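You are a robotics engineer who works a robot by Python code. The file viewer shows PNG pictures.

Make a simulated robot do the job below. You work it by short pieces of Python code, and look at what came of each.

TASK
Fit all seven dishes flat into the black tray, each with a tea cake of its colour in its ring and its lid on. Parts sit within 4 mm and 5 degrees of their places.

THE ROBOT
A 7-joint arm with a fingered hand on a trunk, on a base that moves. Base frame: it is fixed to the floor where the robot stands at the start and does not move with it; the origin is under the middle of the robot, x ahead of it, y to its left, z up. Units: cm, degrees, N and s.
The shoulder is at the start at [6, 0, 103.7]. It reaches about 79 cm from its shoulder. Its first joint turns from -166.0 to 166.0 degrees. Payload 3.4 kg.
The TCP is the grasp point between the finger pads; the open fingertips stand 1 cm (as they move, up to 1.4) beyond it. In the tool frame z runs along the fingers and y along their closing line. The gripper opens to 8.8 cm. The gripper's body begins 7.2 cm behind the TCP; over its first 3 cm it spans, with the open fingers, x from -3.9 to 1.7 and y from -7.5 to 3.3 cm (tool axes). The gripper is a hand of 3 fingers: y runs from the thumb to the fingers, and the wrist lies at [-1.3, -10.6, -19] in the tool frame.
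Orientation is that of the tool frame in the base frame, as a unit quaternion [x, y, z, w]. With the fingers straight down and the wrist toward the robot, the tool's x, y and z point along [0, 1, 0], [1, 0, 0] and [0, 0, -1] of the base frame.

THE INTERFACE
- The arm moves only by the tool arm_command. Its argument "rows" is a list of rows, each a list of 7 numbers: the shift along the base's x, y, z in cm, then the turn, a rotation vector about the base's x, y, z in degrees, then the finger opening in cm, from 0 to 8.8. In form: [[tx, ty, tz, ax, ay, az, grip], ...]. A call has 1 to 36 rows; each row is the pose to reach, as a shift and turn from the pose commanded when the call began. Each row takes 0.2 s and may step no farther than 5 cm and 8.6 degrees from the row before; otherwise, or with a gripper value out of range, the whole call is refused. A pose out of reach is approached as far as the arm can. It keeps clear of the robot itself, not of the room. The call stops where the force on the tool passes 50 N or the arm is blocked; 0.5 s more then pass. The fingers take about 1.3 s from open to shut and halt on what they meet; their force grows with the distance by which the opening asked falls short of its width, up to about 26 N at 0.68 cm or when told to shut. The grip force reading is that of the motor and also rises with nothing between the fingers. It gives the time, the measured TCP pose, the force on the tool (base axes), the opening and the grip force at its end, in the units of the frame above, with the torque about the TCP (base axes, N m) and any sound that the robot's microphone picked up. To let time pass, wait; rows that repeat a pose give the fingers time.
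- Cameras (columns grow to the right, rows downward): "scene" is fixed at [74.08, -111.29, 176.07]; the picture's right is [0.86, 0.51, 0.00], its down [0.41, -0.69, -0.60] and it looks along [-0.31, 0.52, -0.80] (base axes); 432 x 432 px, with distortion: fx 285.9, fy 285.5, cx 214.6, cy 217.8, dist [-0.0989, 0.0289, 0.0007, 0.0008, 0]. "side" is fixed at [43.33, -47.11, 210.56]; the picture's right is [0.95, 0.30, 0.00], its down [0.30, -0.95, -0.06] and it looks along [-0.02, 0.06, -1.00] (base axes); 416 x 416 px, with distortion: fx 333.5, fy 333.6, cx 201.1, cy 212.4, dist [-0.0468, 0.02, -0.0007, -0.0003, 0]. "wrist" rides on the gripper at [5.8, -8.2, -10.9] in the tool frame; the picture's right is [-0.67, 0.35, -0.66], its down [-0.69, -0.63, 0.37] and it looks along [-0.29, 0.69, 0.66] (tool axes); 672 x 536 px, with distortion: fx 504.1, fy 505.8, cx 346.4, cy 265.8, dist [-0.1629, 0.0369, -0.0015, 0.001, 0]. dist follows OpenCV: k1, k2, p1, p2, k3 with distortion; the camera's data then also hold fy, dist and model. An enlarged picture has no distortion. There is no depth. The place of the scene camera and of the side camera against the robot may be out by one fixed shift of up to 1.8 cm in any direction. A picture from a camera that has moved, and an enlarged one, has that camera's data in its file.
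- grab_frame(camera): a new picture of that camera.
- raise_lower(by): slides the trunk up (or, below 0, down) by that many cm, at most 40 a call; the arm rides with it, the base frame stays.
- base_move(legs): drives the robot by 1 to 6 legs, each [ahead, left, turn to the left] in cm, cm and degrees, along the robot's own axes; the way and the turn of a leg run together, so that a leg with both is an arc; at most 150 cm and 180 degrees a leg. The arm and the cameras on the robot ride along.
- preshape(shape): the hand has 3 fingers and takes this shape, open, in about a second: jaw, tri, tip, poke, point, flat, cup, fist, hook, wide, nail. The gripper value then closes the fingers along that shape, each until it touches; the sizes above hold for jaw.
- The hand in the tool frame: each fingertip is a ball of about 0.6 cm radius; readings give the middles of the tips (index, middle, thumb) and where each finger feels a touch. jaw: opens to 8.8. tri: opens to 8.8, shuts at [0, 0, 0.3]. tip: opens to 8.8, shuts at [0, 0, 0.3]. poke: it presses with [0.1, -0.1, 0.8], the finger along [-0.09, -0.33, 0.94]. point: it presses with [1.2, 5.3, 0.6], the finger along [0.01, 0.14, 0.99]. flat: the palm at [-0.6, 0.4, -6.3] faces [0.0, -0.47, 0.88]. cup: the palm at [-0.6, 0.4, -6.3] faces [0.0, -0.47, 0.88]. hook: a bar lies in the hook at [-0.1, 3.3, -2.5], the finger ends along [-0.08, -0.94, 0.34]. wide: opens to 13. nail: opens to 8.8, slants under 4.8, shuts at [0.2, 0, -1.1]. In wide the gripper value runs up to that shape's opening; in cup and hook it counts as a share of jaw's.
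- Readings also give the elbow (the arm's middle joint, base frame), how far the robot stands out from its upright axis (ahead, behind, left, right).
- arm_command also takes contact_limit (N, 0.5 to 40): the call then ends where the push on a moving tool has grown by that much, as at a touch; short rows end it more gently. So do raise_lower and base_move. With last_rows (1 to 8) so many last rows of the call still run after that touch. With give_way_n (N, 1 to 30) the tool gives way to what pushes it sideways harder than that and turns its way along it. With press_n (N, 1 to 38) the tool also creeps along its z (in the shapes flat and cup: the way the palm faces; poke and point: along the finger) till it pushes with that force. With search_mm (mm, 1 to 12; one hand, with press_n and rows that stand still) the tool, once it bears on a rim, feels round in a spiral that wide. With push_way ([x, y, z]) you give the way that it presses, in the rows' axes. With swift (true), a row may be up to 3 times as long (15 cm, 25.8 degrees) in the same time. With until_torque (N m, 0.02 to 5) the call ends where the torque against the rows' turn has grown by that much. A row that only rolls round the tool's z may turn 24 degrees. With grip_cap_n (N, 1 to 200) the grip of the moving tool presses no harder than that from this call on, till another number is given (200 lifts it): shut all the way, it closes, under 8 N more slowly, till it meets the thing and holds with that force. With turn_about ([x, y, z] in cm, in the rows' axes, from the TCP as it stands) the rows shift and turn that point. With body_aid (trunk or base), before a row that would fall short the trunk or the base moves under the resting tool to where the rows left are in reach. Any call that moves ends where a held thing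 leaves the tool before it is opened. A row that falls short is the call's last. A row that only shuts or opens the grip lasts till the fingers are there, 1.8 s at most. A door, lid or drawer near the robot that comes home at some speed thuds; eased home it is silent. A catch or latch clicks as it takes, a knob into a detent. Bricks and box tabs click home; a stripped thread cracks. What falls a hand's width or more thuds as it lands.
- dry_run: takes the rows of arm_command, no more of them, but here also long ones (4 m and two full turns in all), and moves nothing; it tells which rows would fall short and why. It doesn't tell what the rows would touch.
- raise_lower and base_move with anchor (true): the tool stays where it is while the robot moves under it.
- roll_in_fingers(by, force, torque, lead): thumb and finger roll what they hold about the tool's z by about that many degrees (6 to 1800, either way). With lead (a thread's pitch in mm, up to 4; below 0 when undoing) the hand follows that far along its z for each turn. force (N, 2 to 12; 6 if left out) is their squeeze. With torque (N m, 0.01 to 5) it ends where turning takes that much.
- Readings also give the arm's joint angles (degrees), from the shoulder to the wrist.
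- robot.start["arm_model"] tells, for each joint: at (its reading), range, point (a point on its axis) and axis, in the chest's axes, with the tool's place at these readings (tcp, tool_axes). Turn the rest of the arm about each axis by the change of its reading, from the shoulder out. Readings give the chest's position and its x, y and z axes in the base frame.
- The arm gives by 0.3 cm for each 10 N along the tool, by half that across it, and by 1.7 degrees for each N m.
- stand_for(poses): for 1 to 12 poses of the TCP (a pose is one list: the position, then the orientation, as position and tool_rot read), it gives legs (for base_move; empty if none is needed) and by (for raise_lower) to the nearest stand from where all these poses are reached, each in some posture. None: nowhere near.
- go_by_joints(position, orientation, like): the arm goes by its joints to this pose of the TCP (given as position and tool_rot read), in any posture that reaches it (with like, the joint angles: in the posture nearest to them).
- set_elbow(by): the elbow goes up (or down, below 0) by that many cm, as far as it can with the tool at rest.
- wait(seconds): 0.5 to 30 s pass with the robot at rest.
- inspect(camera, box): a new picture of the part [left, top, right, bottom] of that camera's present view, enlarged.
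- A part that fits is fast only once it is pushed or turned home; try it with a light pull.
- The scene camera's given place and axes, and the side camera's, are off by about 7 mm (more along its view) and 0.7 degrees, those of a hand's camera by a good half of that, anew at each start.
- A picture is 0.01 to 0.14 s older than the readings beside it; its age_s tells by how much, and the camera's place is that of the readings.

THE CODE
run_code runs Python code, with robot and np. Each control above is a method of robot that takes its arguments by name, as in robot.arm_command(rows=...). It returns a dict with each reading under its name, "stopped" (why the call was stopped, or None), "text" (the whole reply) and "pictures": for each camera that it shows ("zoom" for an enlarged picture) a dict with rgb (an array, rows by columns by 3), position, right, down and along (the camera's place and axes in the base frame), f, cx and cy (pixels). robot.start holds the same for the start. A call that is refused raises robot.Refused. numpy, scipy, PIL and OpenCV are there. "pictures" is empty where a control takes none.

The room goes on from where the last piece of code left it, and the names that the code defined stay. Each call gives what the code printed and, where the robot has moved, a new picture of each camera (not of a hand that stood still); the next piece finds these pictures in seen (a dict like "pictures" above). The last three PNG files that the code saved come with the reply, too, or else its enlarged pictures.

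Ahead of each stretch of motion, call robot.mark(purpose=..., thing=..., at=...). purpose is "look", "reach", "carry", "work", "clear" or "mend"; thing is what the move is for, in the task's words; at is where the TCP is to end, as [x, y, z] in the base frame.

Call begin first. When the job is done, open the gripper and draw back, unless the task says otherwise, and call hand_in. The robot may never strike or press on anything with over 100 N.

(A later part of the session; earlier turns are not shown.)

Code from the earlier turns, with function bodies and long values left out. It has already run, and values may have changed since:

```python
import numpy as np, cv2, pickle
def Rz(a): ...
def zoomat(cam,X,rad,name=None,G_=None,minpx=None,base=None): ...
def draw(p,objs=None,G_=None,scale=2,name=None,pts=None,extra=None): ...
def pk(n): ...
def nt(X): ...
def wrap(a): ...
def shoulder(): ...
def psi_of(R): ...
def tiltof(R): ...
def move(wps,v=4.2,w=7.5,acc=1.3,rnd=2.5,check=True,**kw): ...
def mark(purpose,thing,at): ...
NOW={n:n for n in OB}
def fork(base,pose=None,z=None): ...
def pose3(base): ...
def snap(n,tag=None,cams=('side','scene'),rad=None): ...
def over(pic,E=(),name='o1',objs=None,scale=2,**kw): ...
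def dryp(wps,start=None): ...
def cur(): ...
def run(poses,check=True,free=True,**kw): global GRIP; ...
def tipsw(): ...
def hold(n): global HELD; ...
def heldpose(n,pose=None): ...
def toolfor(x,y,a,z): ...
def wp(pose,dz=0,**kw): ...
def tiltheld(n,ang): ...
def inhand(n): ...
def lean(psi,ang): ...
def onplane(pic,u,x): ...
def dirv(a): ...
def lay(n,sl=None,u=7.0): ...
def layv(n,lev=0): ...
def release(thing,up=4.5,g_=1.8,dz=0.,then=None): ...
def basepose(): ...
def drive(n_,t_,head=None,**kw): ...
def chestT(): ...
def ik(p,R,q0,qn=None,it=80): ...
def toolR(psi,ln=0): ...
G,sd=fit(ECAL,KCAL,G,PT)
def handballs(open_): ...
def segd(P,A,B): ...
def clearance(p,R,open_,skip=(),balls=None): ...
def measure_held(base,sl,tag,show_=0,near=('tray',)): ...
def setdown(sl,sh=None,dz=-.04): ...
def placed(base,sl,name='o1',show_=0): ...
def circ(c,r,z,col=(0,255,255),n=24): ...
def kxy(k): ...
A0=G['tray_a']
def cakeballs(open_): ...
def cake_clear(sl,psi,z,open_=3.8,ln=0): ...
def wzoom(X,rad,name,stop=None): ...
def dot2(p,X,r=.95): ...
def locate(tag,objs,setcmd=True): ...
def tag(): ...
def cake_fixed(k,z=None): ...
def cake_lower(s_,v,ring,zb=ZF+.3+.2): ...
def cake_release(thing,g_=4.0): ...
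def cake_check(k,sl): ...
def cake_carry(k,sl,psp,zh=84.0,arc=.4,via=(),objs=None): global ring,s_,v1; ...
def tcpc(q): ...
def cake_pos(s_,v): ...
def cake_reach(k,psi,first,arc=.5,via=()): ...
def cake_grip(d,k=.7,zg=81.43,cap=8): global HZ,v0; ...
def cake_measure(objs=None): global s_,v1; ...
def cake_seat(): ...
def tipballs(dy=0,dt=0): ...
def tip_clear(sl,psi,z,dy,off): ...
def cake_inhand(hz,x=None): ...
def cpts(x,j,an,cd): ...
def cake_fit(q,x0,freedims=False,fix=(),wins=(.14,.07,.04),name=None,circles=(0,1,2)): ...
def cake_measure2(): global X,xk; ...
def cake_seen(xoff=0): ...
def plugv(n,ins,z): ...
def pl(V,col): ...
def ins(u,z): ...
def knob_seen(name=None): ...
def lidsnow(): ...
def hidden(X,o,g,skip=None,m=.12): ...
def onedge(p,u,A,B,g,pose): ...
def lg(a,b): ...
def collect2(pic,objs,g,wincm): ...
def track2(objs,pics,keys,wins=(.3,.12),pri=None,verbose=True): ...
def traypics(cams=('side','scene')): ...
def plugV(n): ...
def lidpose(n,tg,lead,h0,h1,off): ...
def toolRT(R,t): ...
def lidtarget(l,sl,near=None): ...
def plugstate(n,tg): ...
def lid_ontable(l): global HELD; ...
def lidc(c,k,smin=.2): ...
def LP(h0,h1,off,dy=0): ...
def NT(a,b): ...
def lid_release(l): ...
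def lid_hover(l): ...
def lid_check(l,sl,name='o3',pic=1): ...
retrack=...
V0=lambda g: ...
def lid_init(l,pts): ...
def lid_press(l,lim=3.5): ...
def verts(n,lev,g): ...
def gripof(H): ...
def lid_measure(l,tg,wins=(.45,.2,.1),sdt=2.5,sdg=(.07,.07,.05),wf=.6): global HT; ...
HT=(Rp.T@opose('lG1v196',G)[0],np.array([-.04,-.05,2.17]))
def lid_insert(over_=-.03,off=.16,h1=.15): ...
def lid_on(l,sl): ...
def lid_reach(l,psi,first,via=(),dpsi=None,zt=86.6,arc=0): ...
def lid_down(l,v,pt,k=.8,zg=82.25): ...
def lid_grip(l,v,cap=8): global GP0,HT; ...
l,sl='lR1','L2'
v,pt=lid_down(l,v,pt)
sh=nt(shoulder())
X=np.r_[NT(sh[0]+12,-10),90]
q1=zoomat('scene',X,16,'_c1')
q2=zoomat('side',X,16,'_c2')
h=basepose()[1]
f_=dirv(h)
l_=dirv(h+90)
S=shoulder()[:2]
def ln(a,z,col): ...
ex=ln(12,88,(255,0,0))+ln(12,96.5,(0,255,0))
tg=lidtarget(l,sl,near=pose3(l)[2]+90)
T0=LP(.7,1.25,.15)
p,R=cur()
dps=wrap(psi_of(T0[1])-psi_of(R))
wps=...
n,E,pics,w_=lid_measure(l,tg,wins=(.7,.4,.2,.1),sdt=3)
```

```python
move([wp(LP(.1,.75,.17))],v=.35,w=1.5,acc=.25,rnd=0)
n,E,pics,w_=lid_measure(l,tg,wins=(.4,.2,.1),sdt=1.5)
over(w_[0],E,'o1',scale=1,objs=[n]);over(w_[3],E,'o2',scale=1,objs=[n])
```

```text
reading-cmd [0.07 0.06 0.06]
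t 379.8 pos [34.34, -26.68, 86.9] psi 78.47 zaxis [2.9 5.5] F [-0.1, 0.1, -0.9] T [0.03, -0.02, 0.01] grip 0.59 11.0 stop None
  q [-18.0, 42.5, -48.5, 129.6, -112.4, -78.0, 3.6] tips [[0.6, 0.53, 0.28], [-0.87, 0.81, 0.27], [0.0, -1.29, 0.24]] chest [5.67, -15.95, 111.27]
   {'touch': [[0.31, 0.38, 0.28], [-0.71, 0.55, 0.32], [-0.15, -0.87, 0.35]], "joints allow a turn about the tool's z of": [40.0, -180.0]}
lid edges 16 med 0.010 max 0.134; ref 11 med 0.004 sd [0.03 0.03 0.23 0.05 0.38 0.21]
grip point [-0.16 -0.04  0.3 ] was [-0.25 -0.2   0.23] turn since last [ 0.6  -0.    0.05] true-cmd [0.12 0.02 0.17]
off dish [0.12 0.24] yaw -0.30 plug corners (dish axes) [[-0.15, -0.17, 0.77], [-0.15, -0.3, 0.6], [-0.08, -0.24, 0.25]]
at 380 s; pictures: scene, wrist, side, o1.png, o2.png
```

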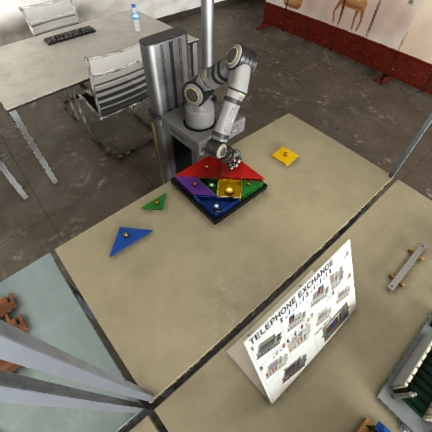

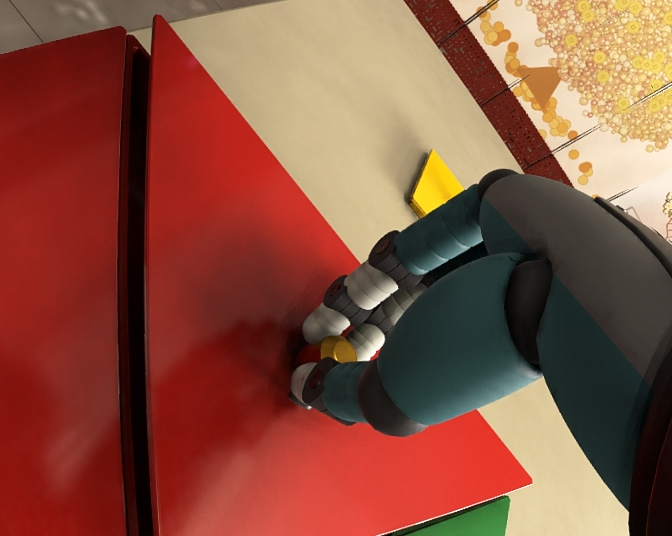

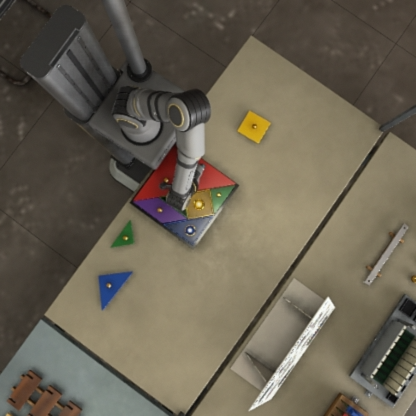

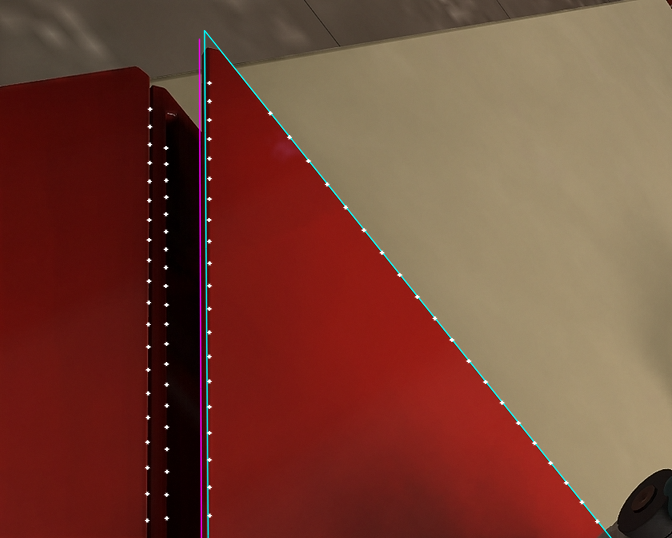

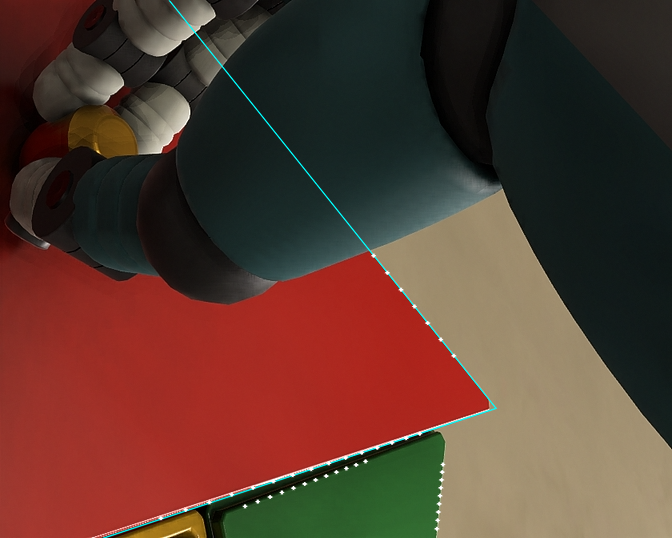

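```python
s21=open('lib21.py').read().replace("keys=pk6(n)+sk(s_);H0=HT","keys=pk6(n)+sk(s_);H0=HT;p=tcpc(Z[w_[0]]);setpose(n,M@HT[0],p+M@HT[1],G)")
s17=open('lib17.py').read();s17=s17[s17.index('def lid_ontable'):s17.index('def lid_measure')].replace("pt=meas()[0]+sd3","pt=tcpc(Z[w_[0]])+sd3")
s19=open('lib19.py').read();s19=s19[s19.index('def lid_hover'):s19.index('def lid_reach')].replace("pt=meas()[0]+sd3","pt=tcpc(Z[w_[0]])+sd3")
open('lib22.py','w').write(s21+s17+s19);exec(s21+s17+s19)
n,E,pics,w_=lid_measure(l,tg,wins=(.2,.1),sdt=1.5,sdg=(.15,.15,.08));GP0=gripof(HT)
st=plugstate(n,tg);assert abs(wrap(G[n+'_a']-tg[2]))<1
r=lid_insert(over_=-.02,h1=.3)
n,E,pics,w_=lid_measure(l,tg,wins=(.3,.15,.1),sdt=1.5);print(lay(n,sl))
over(w_[0],E,'o1',scale=1,objs=[]);over(w_[3],E,'o2',scale=1,objs=[]);over(pics[1],[],'o3',objs=[])
```

```text
lid edges 16 med 0.006 max 0.131; ref 11 med 0.006 sd [0.04 0.02 0.24 0.05 0.46 0.21]
grip point [-0.2  -0.17  0.18] was [-0.25 -0.2   0.23] turn since last [-0.55  0.01 -0.04] true-cmd [0.15 0.17 0.01]
off dish [0.15 0.27] yaw -0.24 plug corners (dish axes) [[-0.17, -0.21, 0.75], [-0.17, -0.32, 0.61], [-0.12, -0.28, 0.12]]
  resync; off by [ 0.08 -0.06  0.19]
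t 382.1 pos [34.17, -26.92, 85.98] psi 78.90 zaxis [1.7 3.5] F [-0.8, 0.2, -1.8] T [-0.01, 0.01, 0.02] grip 0.59 11.1 stop stopped in row 7: the force on the tool changed by as much as was asked; the commanded pose now lies on the row's line, as far along as the tool got
  q [-18.5, 43.5, -48.1, 129.6, -111.9, -75.9, 3.2] tips [[0.6, 0.53, 0.28], [-0.87, 0.81, 0.27], [0.0, -1.29, 0.24]] chest [5.66, -15.93, 111.26]
   {'touch': [[0.31, 0.48, 0.34], [-0.69, 0.5, 0.39], [-0.06, -0.87, 0.34]], "joints allow a turn about the tool's z of": [40.0, -180.0], 'stopped in row 7': "the force on the tool changed by as much as was asked; the commanded pose now lies on the row's line, as far along as the tool got"}
lid edges 17 med 0.007 max 0.091; ref 6 med 0.003 sd [0.03 0.03 0.19 0.05 0.37 0.19]
grip point [-0.25 -0.16  0.2 ] was [-0.2  -0.17  0.18] turn since last [ 0.33 -0.06  0.09] true-cmd [ 0.02  0.11 -0.07]
off dish [ 0.03 -0.11] yaw 0.14 plug corners (dish axes) [[-0.02, 0.08, -0.53], [-0.02, 0.14, -0.51], [-0.05, 0.11, -0.51]]
[-0.04 -0.    0.06]
at 382 s; pictures: scene, wrist, side, o1.png, o2.png, o3.png
```

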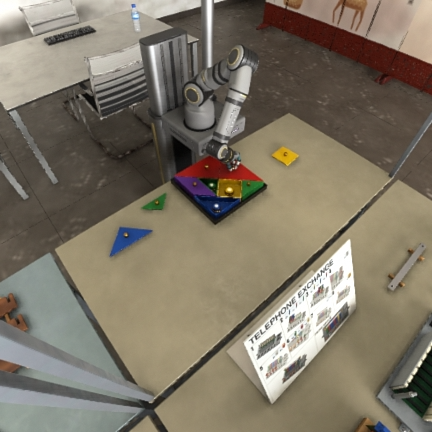

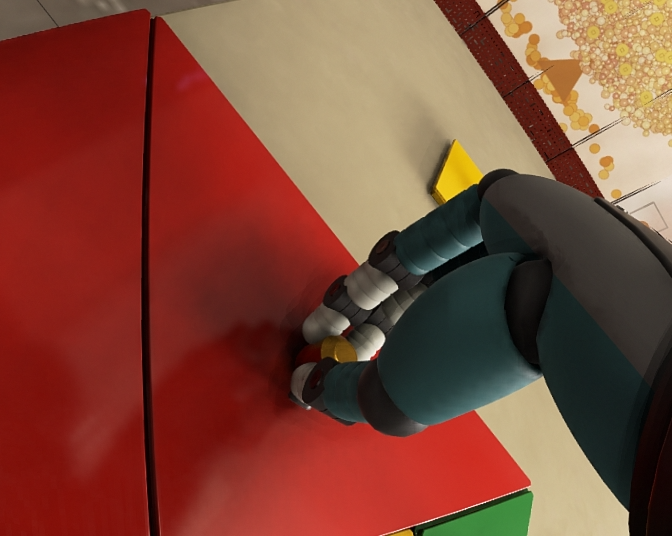

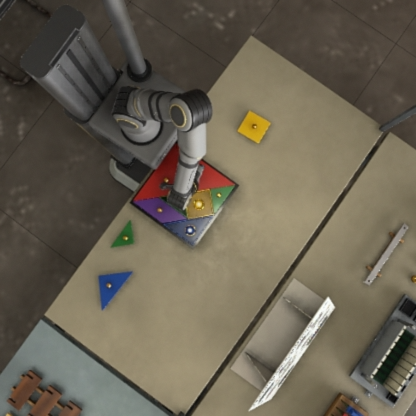

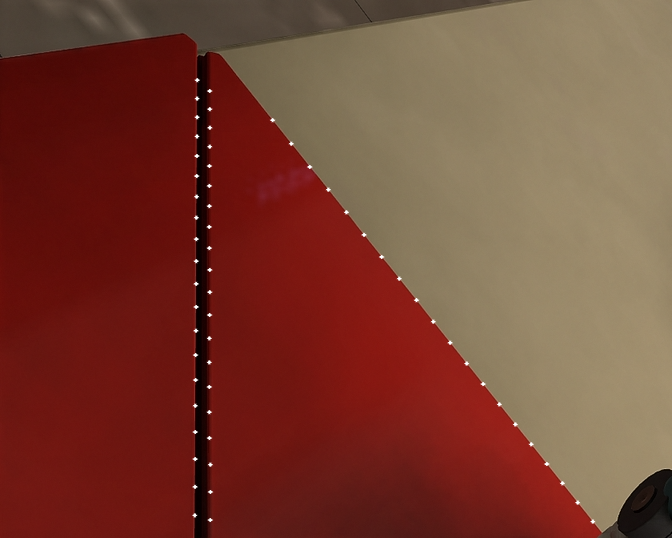

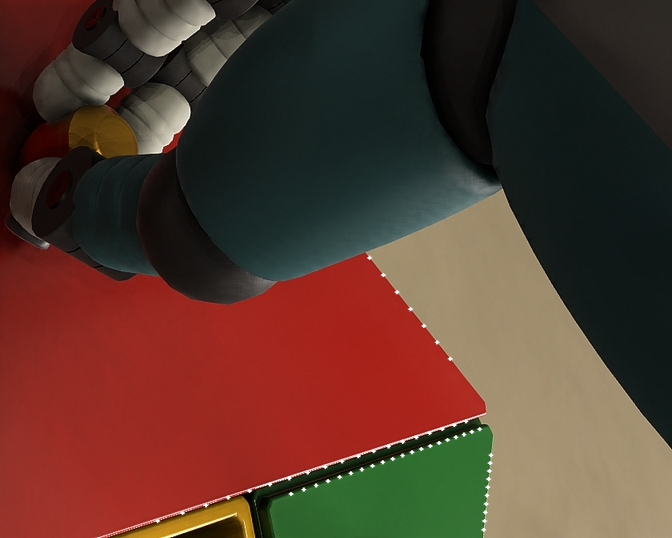

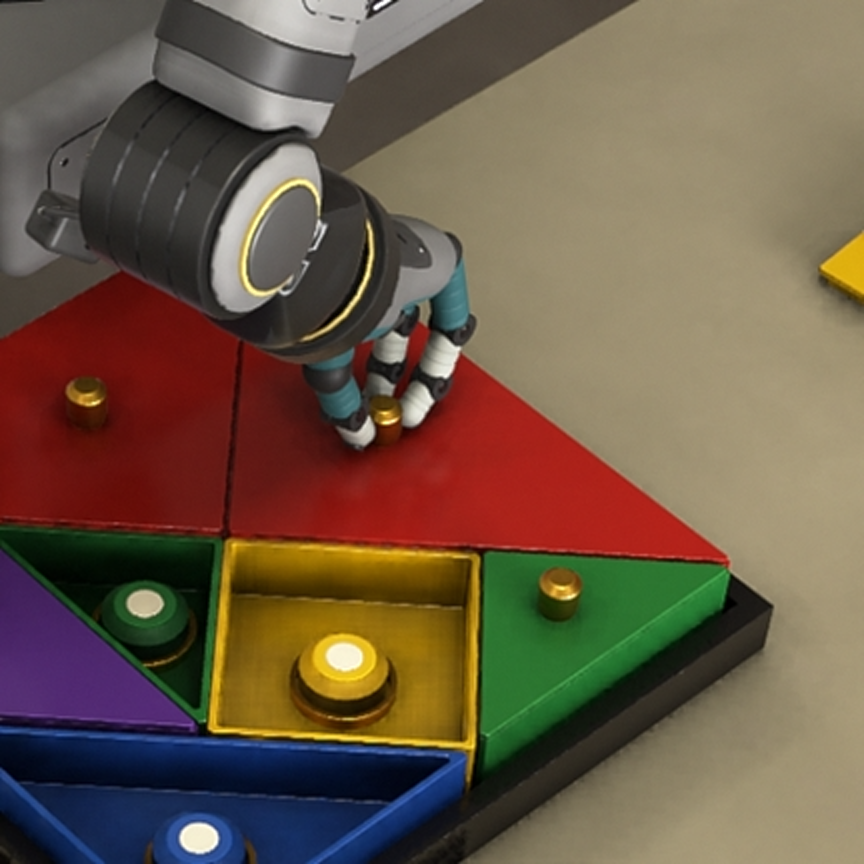

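```python
r=lid_press(l,4)
c=pose3('lY');tS=lidtarget('lY','Q',near=c[2]-50);pr=100;p=cur()[0]
tx=dryp([dict(p=np.r_[p[:2],88.9]),dict(p=np.r_[c[:2],86.6],psi=pr+A0,tilt=[0,0,0]),dict(p=np.r_[c[:2],82.1]),dict(p=np.r_[c[:2],89.5]),dict(p=np.r_[tS[:2],89.5],dpsi=tS[2]-c[2]),dict(p=np.r_[tS[:2],85.9])]);print(tx[:300],tS[2]-c[2])
if tx.startswith('every') and r['stopped']:
    lid_on(l,sl);first=lid_release(l)
    v,pt=lid_reach('lY',pr+A0,first,zt=87.2)
    _=lid_check('lR1','L2')
```

```text
resync; off by [0.01 0.02 0.33]
pressed stopped in row 4: th [ 0.01  0.02 -0.02] [-0.4, 0.0, 0.7] None
every row is in reach -50.256207974311565
  reading-cmd [0.03 0.04 0.01]
  reading-cmd [-0.19 -0.   -0.11]
t 388.0 pos [49.49, -0.93, 83.49] psi 81.86 zaxis [-0.4 -0.1] F [-0.4, 0.2, -0.3] T [0.01, -0.02, -0.01] grip 2.67 0.0 stop None
  q [-51.2, 48.5, -29.9, 107.7, -93.7, -54.8, 43.5] tips [[0.48, 2.07, 0.45], [-1.04, 2.11, 0.45], [-0.03, -2.17, 0.28]] chest [5.69, -15.88, 111.31]
   {"joints allow a turn about the tool's z of": [260.0, -280.0]}
edges 15 med 0.005 p90 0.024 max 0.104
lid moved [-0.01 -0.02 -0.  ] knob in tool [-0.06 -0.12] TCP z 83.47 true-cmd [-0.05 -0.03 -0.08]
edges 6 med 0.012 p90 0.049 max 0.115
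lR1 off slot [-0.03  0.06  0.1 ] plug corners [[-0.03, -0.0, -0.63], [-0.03, 0.09, -0.61], [-0.07, 0.04, -0.62]]
at 388 s; pictures: scene, wrist, side, o1.png, o3.png
```

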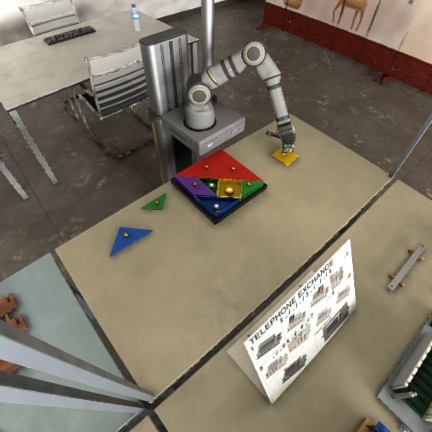

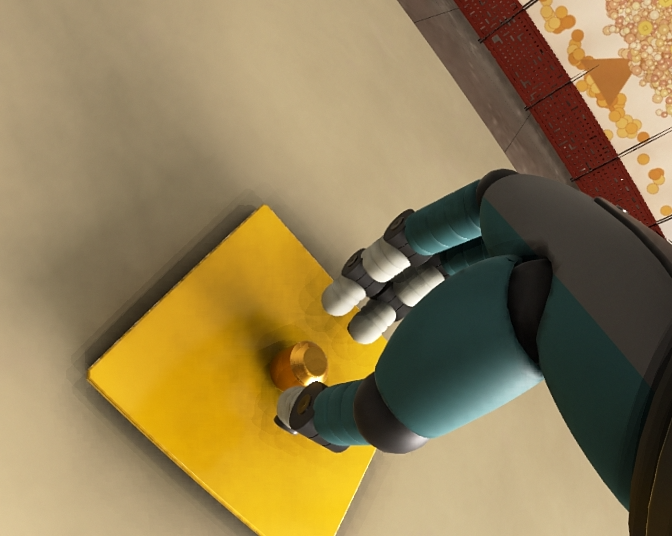

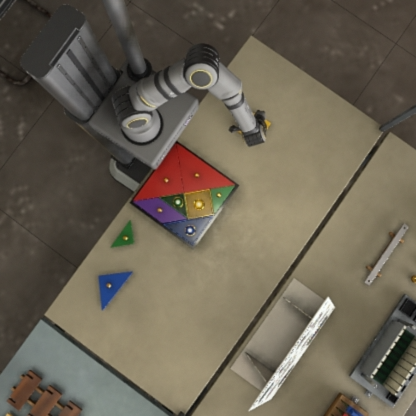

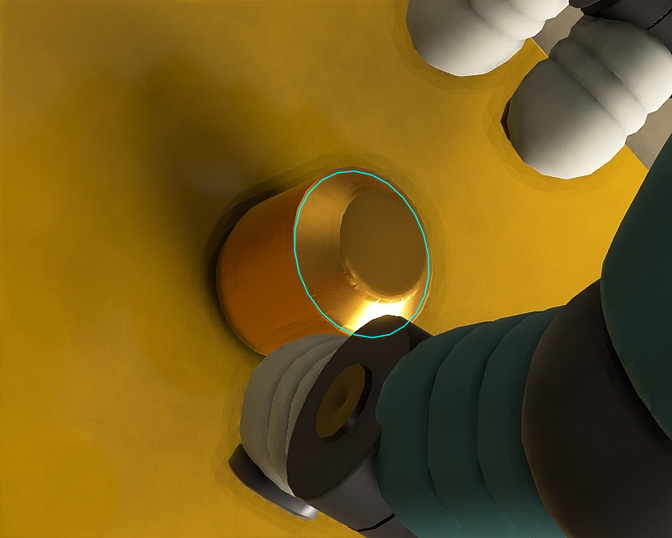

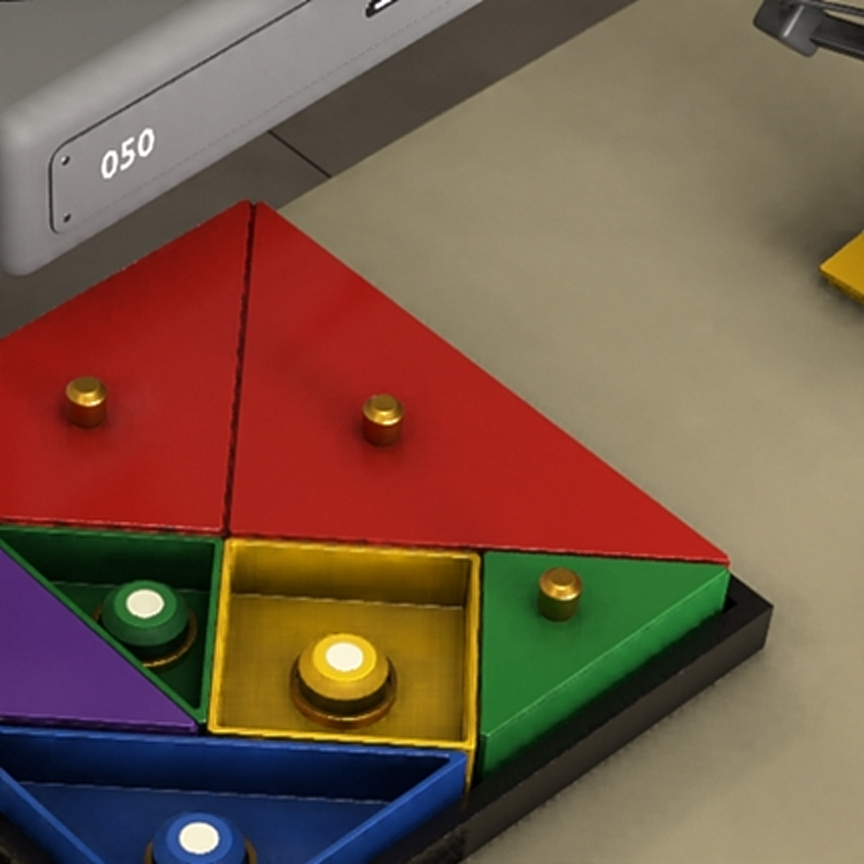

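```python
l,sl='lY','Q'
v,pt=lid_down(l,v,pt)
n,E,pics,w_=lid_grip(l,v,cap=8);retrack()
tg=lidtarget(l,sl,near=pose3(l)[2]-50)
for ld in range(4):print(ld,nt((Rz(tg[2])[:2,:2]@plugV(n)[ld])))
```

```text
reading-cmd [-0.02 -0.03 -0.02]
t 389.0 pos [49.68, -0.95, 82.27] psi 81.86 zaxis [-0.4 -0.1] F [0.6, -0.6, -0.1] T [-0.05, 0.01, 0.0] grip 2.67 0.1 stop None
  q [-50.3, 50.7, -28.8, 106.4, -92.3, -54.5, 42.3] tips [[0.48, 2.07, 0.45], [-1.04, 2.11, 0.45], [-0.03, -2.17, 0.28]] chest [5.69, -15.88, 111.3]
   {"joints allow a turn about the tool's z of": [260.0, -280.0]}
edges 15 med 0.008 p90 0.025 max 0.109
lid moved [ 0.    0.01 -0.14] knob in tool [ 0.14 -0.16] TCP z 82.20 true-cmd [ 0.04 -0.01 -0.08]
  reading-cmd [-0.04 -0.02 -0.04]
t 390.5 pos [49.66, -0.95, 82.24] psi 81.86 zaxis [-0.4 -0.1] F [-1.4, -1.2, 0.4] T [0.02, 0.01, 0.01] grip 0.63 5.8 stop None
  q [-50.3, 50.7, -28.8, 106.4, -92.2, -54.5, 42.2] tips [[0.47, 1.17, 0.41], [-0.86, 0.65, 0.32], [-0.12, -1.18, 0.2]] chest [5.69, -15.88, 111.3]
   {'mean force': [0.06, 0.16, 0.2], 'touch': [[0.36, 0.84, 0.48], [-0.54, 0.51, 0.35], [0.0, -0.67, 0.32]], "joints allow a turn about the tool's z of": [260.0, -280.0]}
edges 16 med 0.006 p90 0.025 max 0.094
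lid origin in tool [0.14 0.1  2.13] true-cmd [ 0.03 -0.02 -0.12] moved [0.   0.24 4.09]
edges 84 med 0.009 p90 0.023 max 0.101
  S2 [-0.16  0.15 -0.13] moved [ 0. -0.  0.] sd [0.02 0.01 0.18]
  Q [-0.15  0.08 -0.15] moved [ 0.   -0.01 -0.04] sd [0.01 0.01 0.14]
  M [0.02 0.05 0.53] moved [ 0. -0. -0.] sd [0.02 0.01 0.1 ]
0 [-6.38  0.02]
1 [-0.02 -6.38]
2 [ 6.38 -0.02]
3 [0.02 6.38]
at 391 s; pictures: scene, wrist, side, o1.png
```

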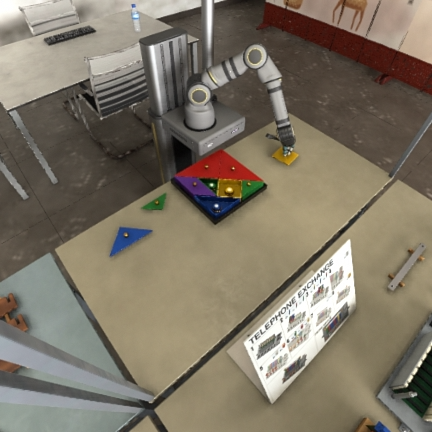

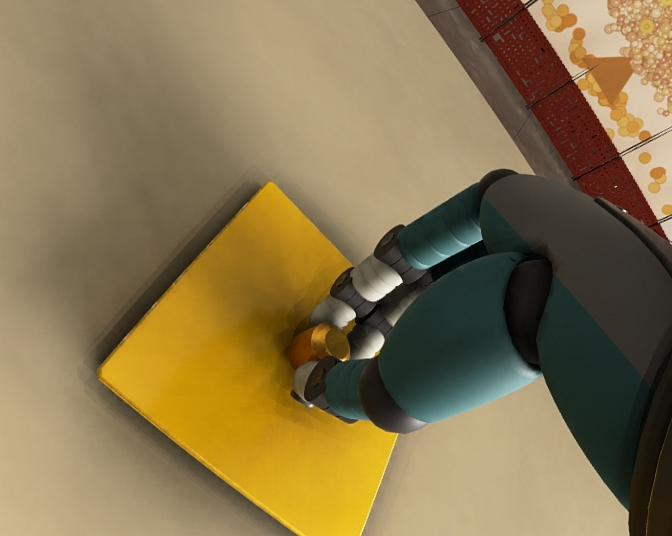

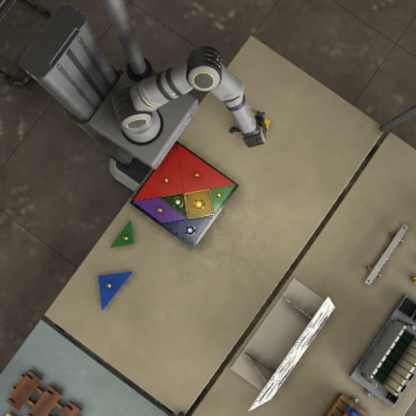

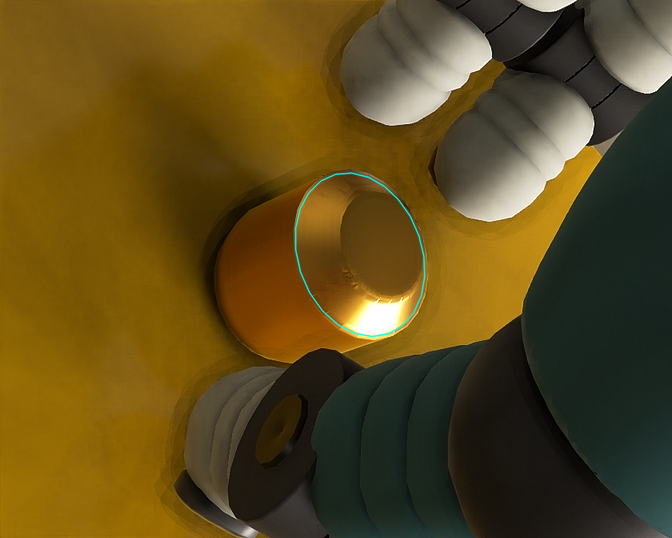

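```python
lead=2;n=NOW[l]
T0=LP(.42,.9,.15);p,R=cur();dps=wrap(psi_of(T0[1])-psi_of(R));print(dps,T0[0],tiltof(T0[1]))
wps=[dict(p=np.r_[p[:2],86.]),dict(p=np.r_[NT(48,0),89.9],dpsi=dps*.45),dict(p=np.r_[T0[0][:2],89.9],psi=psi_of(T0[1]),tilt=tiltof(T0[1])),wp(T0,v=1.)]
mark('carry','yellow lid',LP(-.6,-.6,0)[0])
move(wps,v=3.0,w=6,acc=.6,rnd=1.5)
n,E,pics,w_=lid_measure(l,tg,wins=(.7,.4,.2,.1),sdt=3,sdg=(.12,.12,.06));GP0=gripof(HT)
over(w_[0],E,'o1',scale=1,objs=[n]);over(w_[1],E,'o2',scale=1,objs=[n]);over(pics[1],E,'o3',objs=[n])
```

```text
-54.198624612940165 [ 38.4  -37.03  87.4 ] [ 1.57  4.38 -0.09]
  reading-cmd [ 0.06 -0.05  0.15]
t 395.0 pos [38.46, -37.08, 87.55] psi 27.77 zaxis [-4.4  1.3] F [-0.2, 0.4, -1.6] T [0.01, -0.03, 0.0] grip 0.38 8.5 stop None
  q [-13.0, 42.7, -53.4, 124.8, -95.8, -66.5, 40.5] tips [[0.66, 1.12, 0.29], [-0.89, 0.62, 0.31], [0.01, -1.1, 0.43]] chest [5.67, -15.95, 111.24]
   {'touch': [[0.48, 0.75, 0.41], [-0.51, 0.42, 0.35], [0.11, -0.72, 0.27]], "joints allow a turn about the tool's z of": [280.0, -280.0]}
lid edges 21 med 0.009 max 0.105; ref 19 med 0.018 sd [0.02 0.02 0.21 0.03 0.29 0.4 ]
grip point [0.26 0.04 0.33] was [0.16 0.09 0.28] turn since last [ 1.11 -1.38 -1.63] true-cmd [0.02 0.06 0.08]
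off dish [-0.29  0.02] yaw 1.77 plug corners (dish axes) [[-0.08, -0.32, 1.43], [-0.09, -0.05, 1.18], [-0.37, -0.07, 0.52], [-0.37, -0.34, 0.77]]
at 395 s; pictures: scene, wrist, side, o1.png, o2.png, o3.png
```

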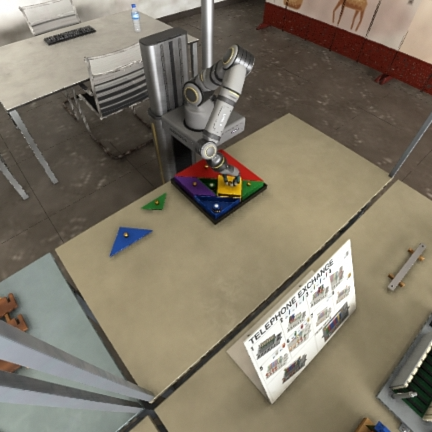

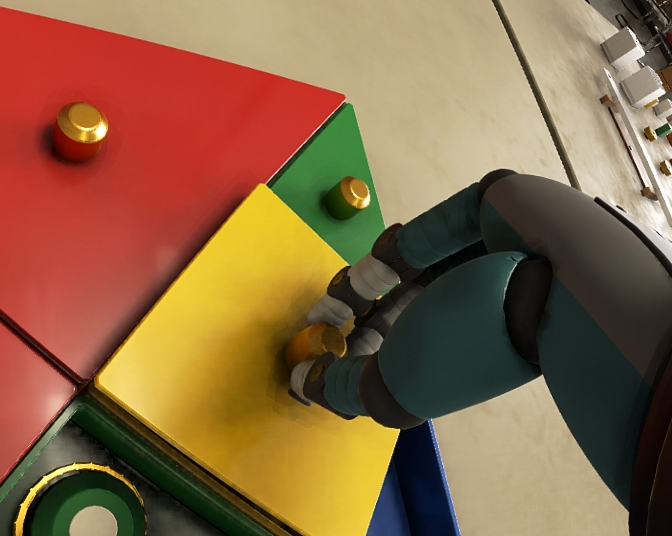

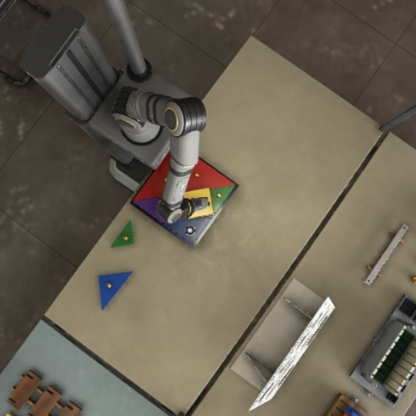

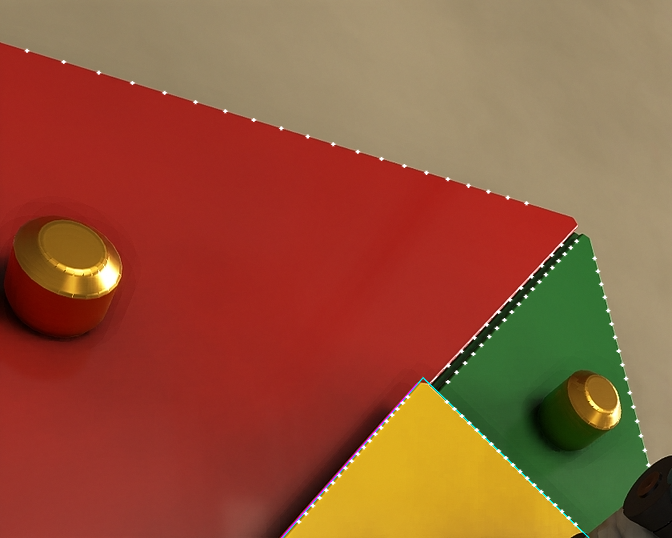

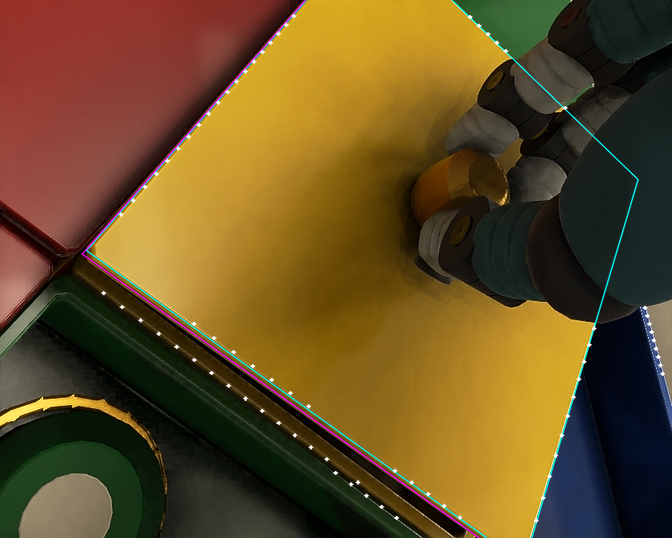

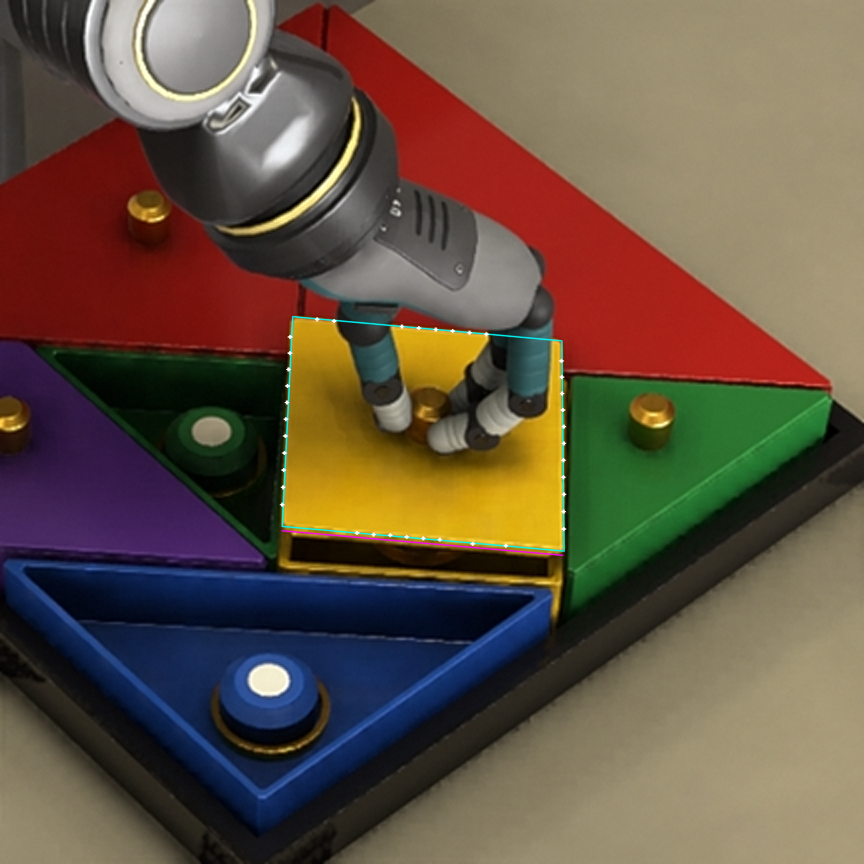

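```python
r=lid_insert(over_=-.02)
n,E,pics,w_=lid_measure(l,tg,wins=(.3,.15,.1),sdt=1.5);print(lay(n,sl))
over(w_[1],[],'o2',scale=1,objs=[]);over(pics[1],[],'o3',objs=[])
```

```text
resync; off by [0.14 0.1  0.13]
t 397.7 pos [38.65, -37.08, 85.98] psi 25.82 zaxis [-0.3  2.2] F [1.0, 0.0, 1.3] T [-0.01, 0.02, 0.0] grip 0.4 8.1 stop stopped in row 9: the force on the tool changed by as much as was asked; the commanded pose now lies on the row's line, as far along as the tool got
  q [-8.4, 45.0, -49.4, 125.6, -89.2, -67.7, 34.3] tips [[0.66, 1.12, 0.29], [-0.89, 0.62, 0.31], [0.01, -1.1, 0.43]] chest [5.66, -15.96, 111.24]
   {'touch': [[0.51, 0.79, 0.32], [-0.54, 0.33, 0.32], [0.12, -0.73, 0.33]], "joints allow a turn about the tool's z of": [280.0, -270.0], 'stopped in row 9': "the force on the tool changed by as much as was asked; the commanded pose now lies on the row's line, as far along as the tool got"}
lid edges 21 med 0.005 max 0.069; ref 26 med 0.032 sd [0.02 0.01 0.22 0.03 0.28 0.4 ]
grip point [0.24 0.02 0.34] was [0.26 0.04 0.33] turn since last [-0.08 -0.3   0.21] true-cmd [ 0.02  0.04 -0.01]
off dish [0.1  0.09] yaw -0.36 plug corners (dish axes) [[-0.02, 0.17, -0.57], [-0.02, 0.11, -0.58], [0.03, 0.11, -0.6], [0.03, 0.17, -0.59]]
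[-0.04  0.17 -0.51]
at 398 s; pictures: scene, wrist, side, o2.png, o3.png
```

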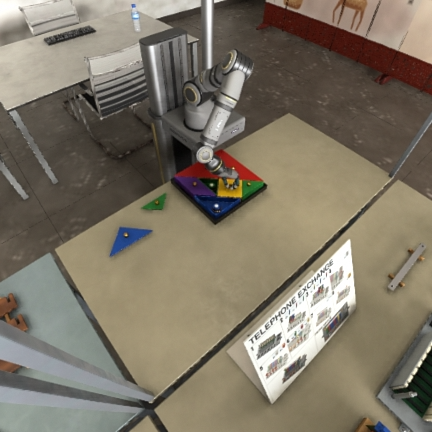

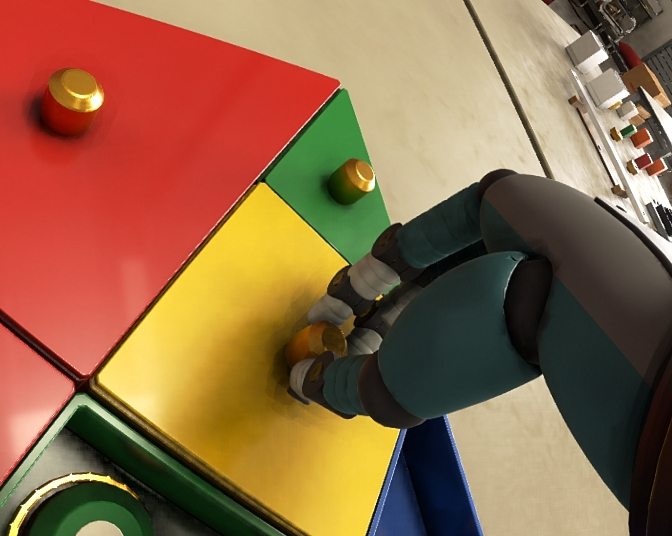

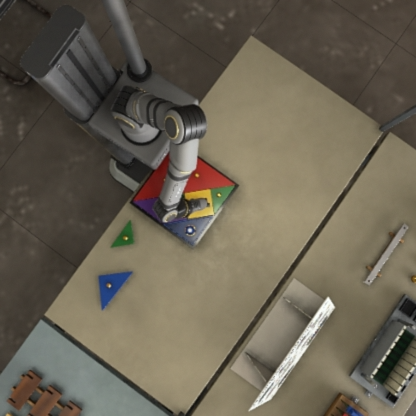

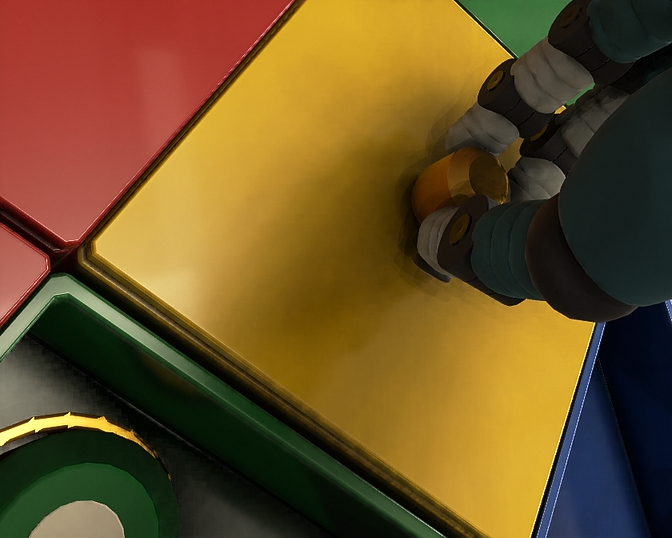

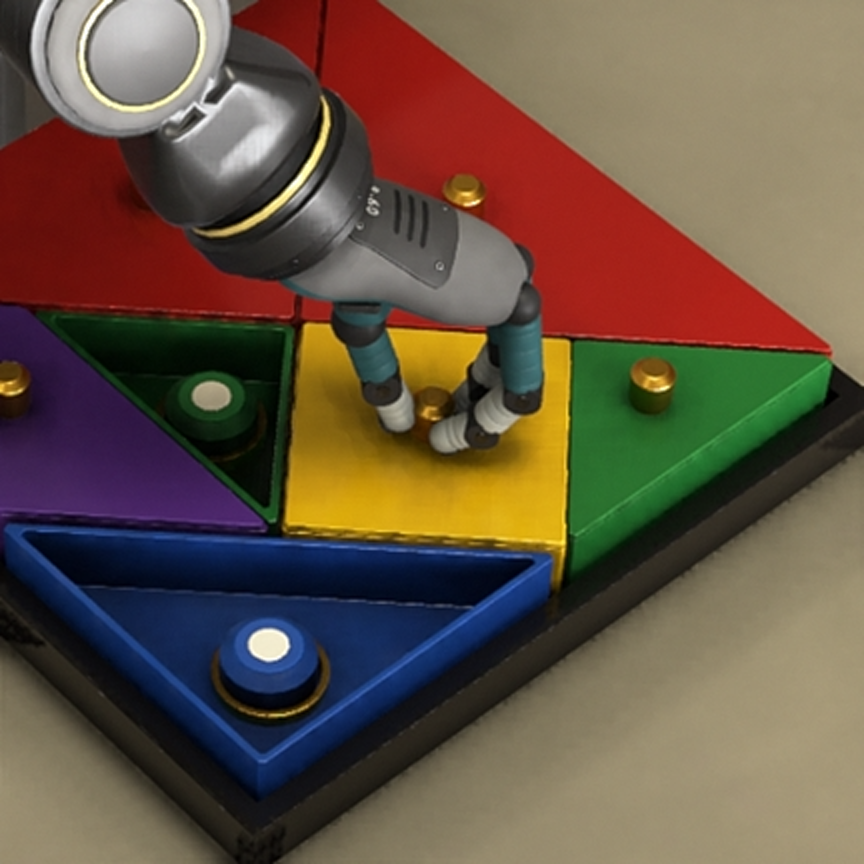

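```python
for m in ['lG2','lB']:
    old=pose3(m);nn_=fork(m);E,sd=track2([nn_],snap(nn_),pk(nn_),wins=(.6,.25,.1));print(m,pose3(m)-old,nt(pose3(m)[:2]))
c=pose3('lG2');tS=lidtarget('lG2','S2',near=c[2]+90);pr=-20;p=cur()[0]
tx=dryp([dict(p=np.r_[p[:2],88.9]),dict(p=np.r_[c[:2],88.4],psi=pr+A0,tilt=[0,0,0],arc=.3),dict(p=np.r_[c[:2],82.1]),dict(p=np.r_[c[:2],89.5]),dict(p=np.r_[tS[:2],89.7],dpsi=tS[2]-c[2],arc=.5),dict(p=np.r_[tS[:2],85.9])]);print(tx[:400],tS[2]-c[2])
if tx.startswith('every'):
    lid_on(l,sl);first=lid_release(l)
    v,pt=lid_reach('lG2',pr+A0,first,zt=88.4,arc=.3)
    _=lid_check('lY','Q')
```

```text
edges 6 med 0.038 p90 0.108 max 0.121
lG2 [-0.03 -0.04 -0.22] [ 32.57 -49.89]
edges 6 med 0.017 p90 0.047 max 0.067
lB [ 0.01 -0.01  0.02] [ 38.27 -68.05]
every row is in reach 89.57794509331964
  reading-cmd [ 0.    0.02 -0.05]
  reading-cmd [-0.14 -0.13  0.03]
t 403.5 pos [15.48, -57.79, 83.63] psi -37.89 zaxis [-0.2  0.3] F [0.7, 0.6, 0.6] T [0.03, 0.0, 0.05] grip 3.01 0.0 stop None
  q [32.9, 58.8, -53.9, 116.8, -71.1, -66.6, 48.5] tips [[0.52, 2.08, 0.21], [-0.94, 2.1, 0.29], [0.04, -2.19, 0.19]] chest [5.66, -15.96, 111.27]
   {"joints allow a turn about the tool's z of": [250.0, -290.0]}
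edges 13 med 0.014 p90 0.070 max 0.131
lid moved [ 0.04 -0.02 -0.02] knob in tool [0.06 0.  ] TCP z 83.59 true-cmd [ 0.    0.16 -0.03]
edges 8 med 0.011 p90 0.025 max 0.037
lY off slot [-0.04  0.16 -0.27] plug corners [[0.0, 0.14, -0.55], [0.0, 0.13, -0.54], [0.02, 0.13, -0.55], [0.02, 0.14, -0.55]]
at 404 s; pictures: scene, wrist, side, o1.png, o3.png
```

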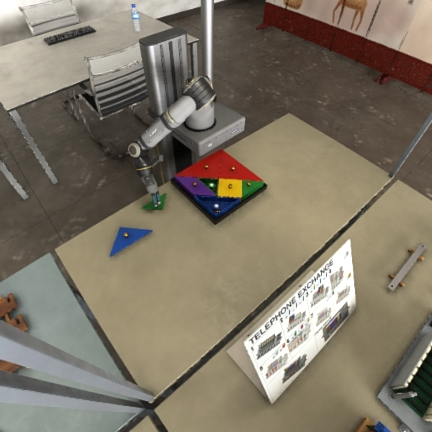

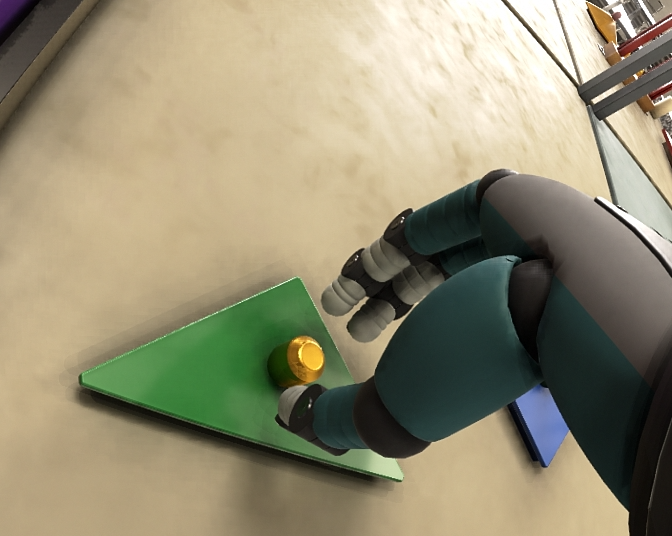

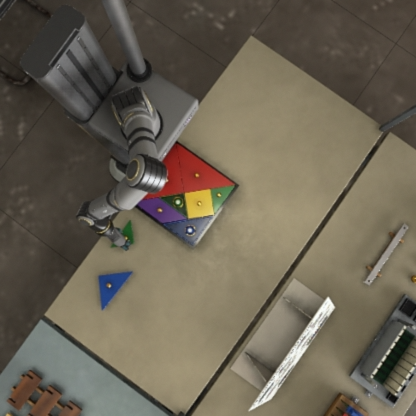

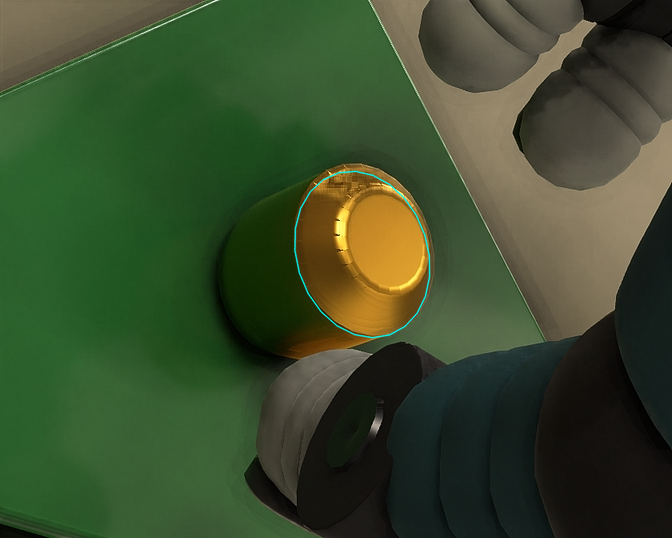

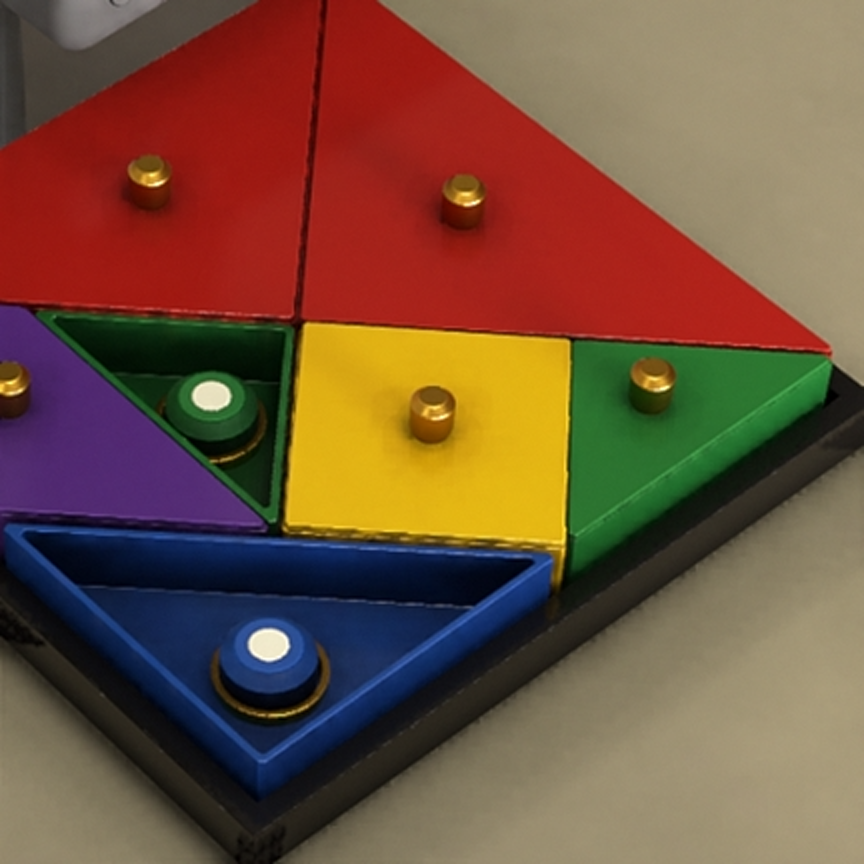

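```python
l,sl='lG2','S2'
v,pt=lid_down(l,v,pt)
n,E,pics,w_=lid_grip(l,v,cap=8);retrack()
```

```text
reading-cmd [0.01 0.16 0.04]
t 404.6 pos [15.65, -57.66, 82.3] psi -37.89 zaxis [-0.2  0.3] F [0.7, -0.2, 0.5] T [-0.01, -0.02, 0.02] grip 3.01 0.1 stop None
  q [33.9, 60.7, -52.0, 115.8, -69.2, -66.2, 47.4] tips [[0.52, 2.08, 0.21], [-0.94, 2.1, 0.29], [0.04, -2.19, 0.19]] chest [5.66, -15.97, 111.27]
   {"joints allow a turn about the tool's z of": [250.0, -290.0]}
edges 11 med 0.013 p90 0.056 max 0.138
lid moved [0.01 0.02 0.24] knob in tool [ 0.03 -0.14] TCP z 82.26 true-cmd [ 0.05  0.15 -0.01]
  reading-cmd [0.01 0.13 0.01]
t 406.3 pos [15.65, -57.63, 82.29] psi -37.89 zaxis [-0.2  0.3] F [0.0, -0.6, 0.4] T [-0.03, 0.03, 0.02] grip 0.93 4.8 stop None
  q [33.9, 60.7, -52.0, 115.9, -69.2, -66.2, 47.4] tips [[0.49, 0.82, 0.36], [-0.85, 0.73, 0.3], [0.02, -1.56, 0.17]] chest [5.66, -15.97, 111.27]
   {'mean force': [0.09, 0.19, 0.4], 'touch': [[0.31, 0.35, 0.39], [-0.61, 0.3, 0.26], [0.0, -1.06, 0.21]], "joints allow a turn about the tool's z of": [250.0, -290.0]}
edges 10 med 0.020 p90 0.061 max 0.115
lid origin in tool [-0.06 -0.24  2.26] true-cmd [0.01 0.22 0.01] moved [-0.18  0.08  1.78]
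edges 45 med 0.011 p90 0.027 max 0.107
  S2 [-0.16  0.15 -0.13] moved [-0.   -0.    0.01] sd [0.02 0.01 0.18]
  M [0.02 0.05 0.48] moved [-0.   -0.01 -0.05] sd [0.02 0.01 0.11]
at 406 s; pictures: scene, wrist, side, o1.png
```

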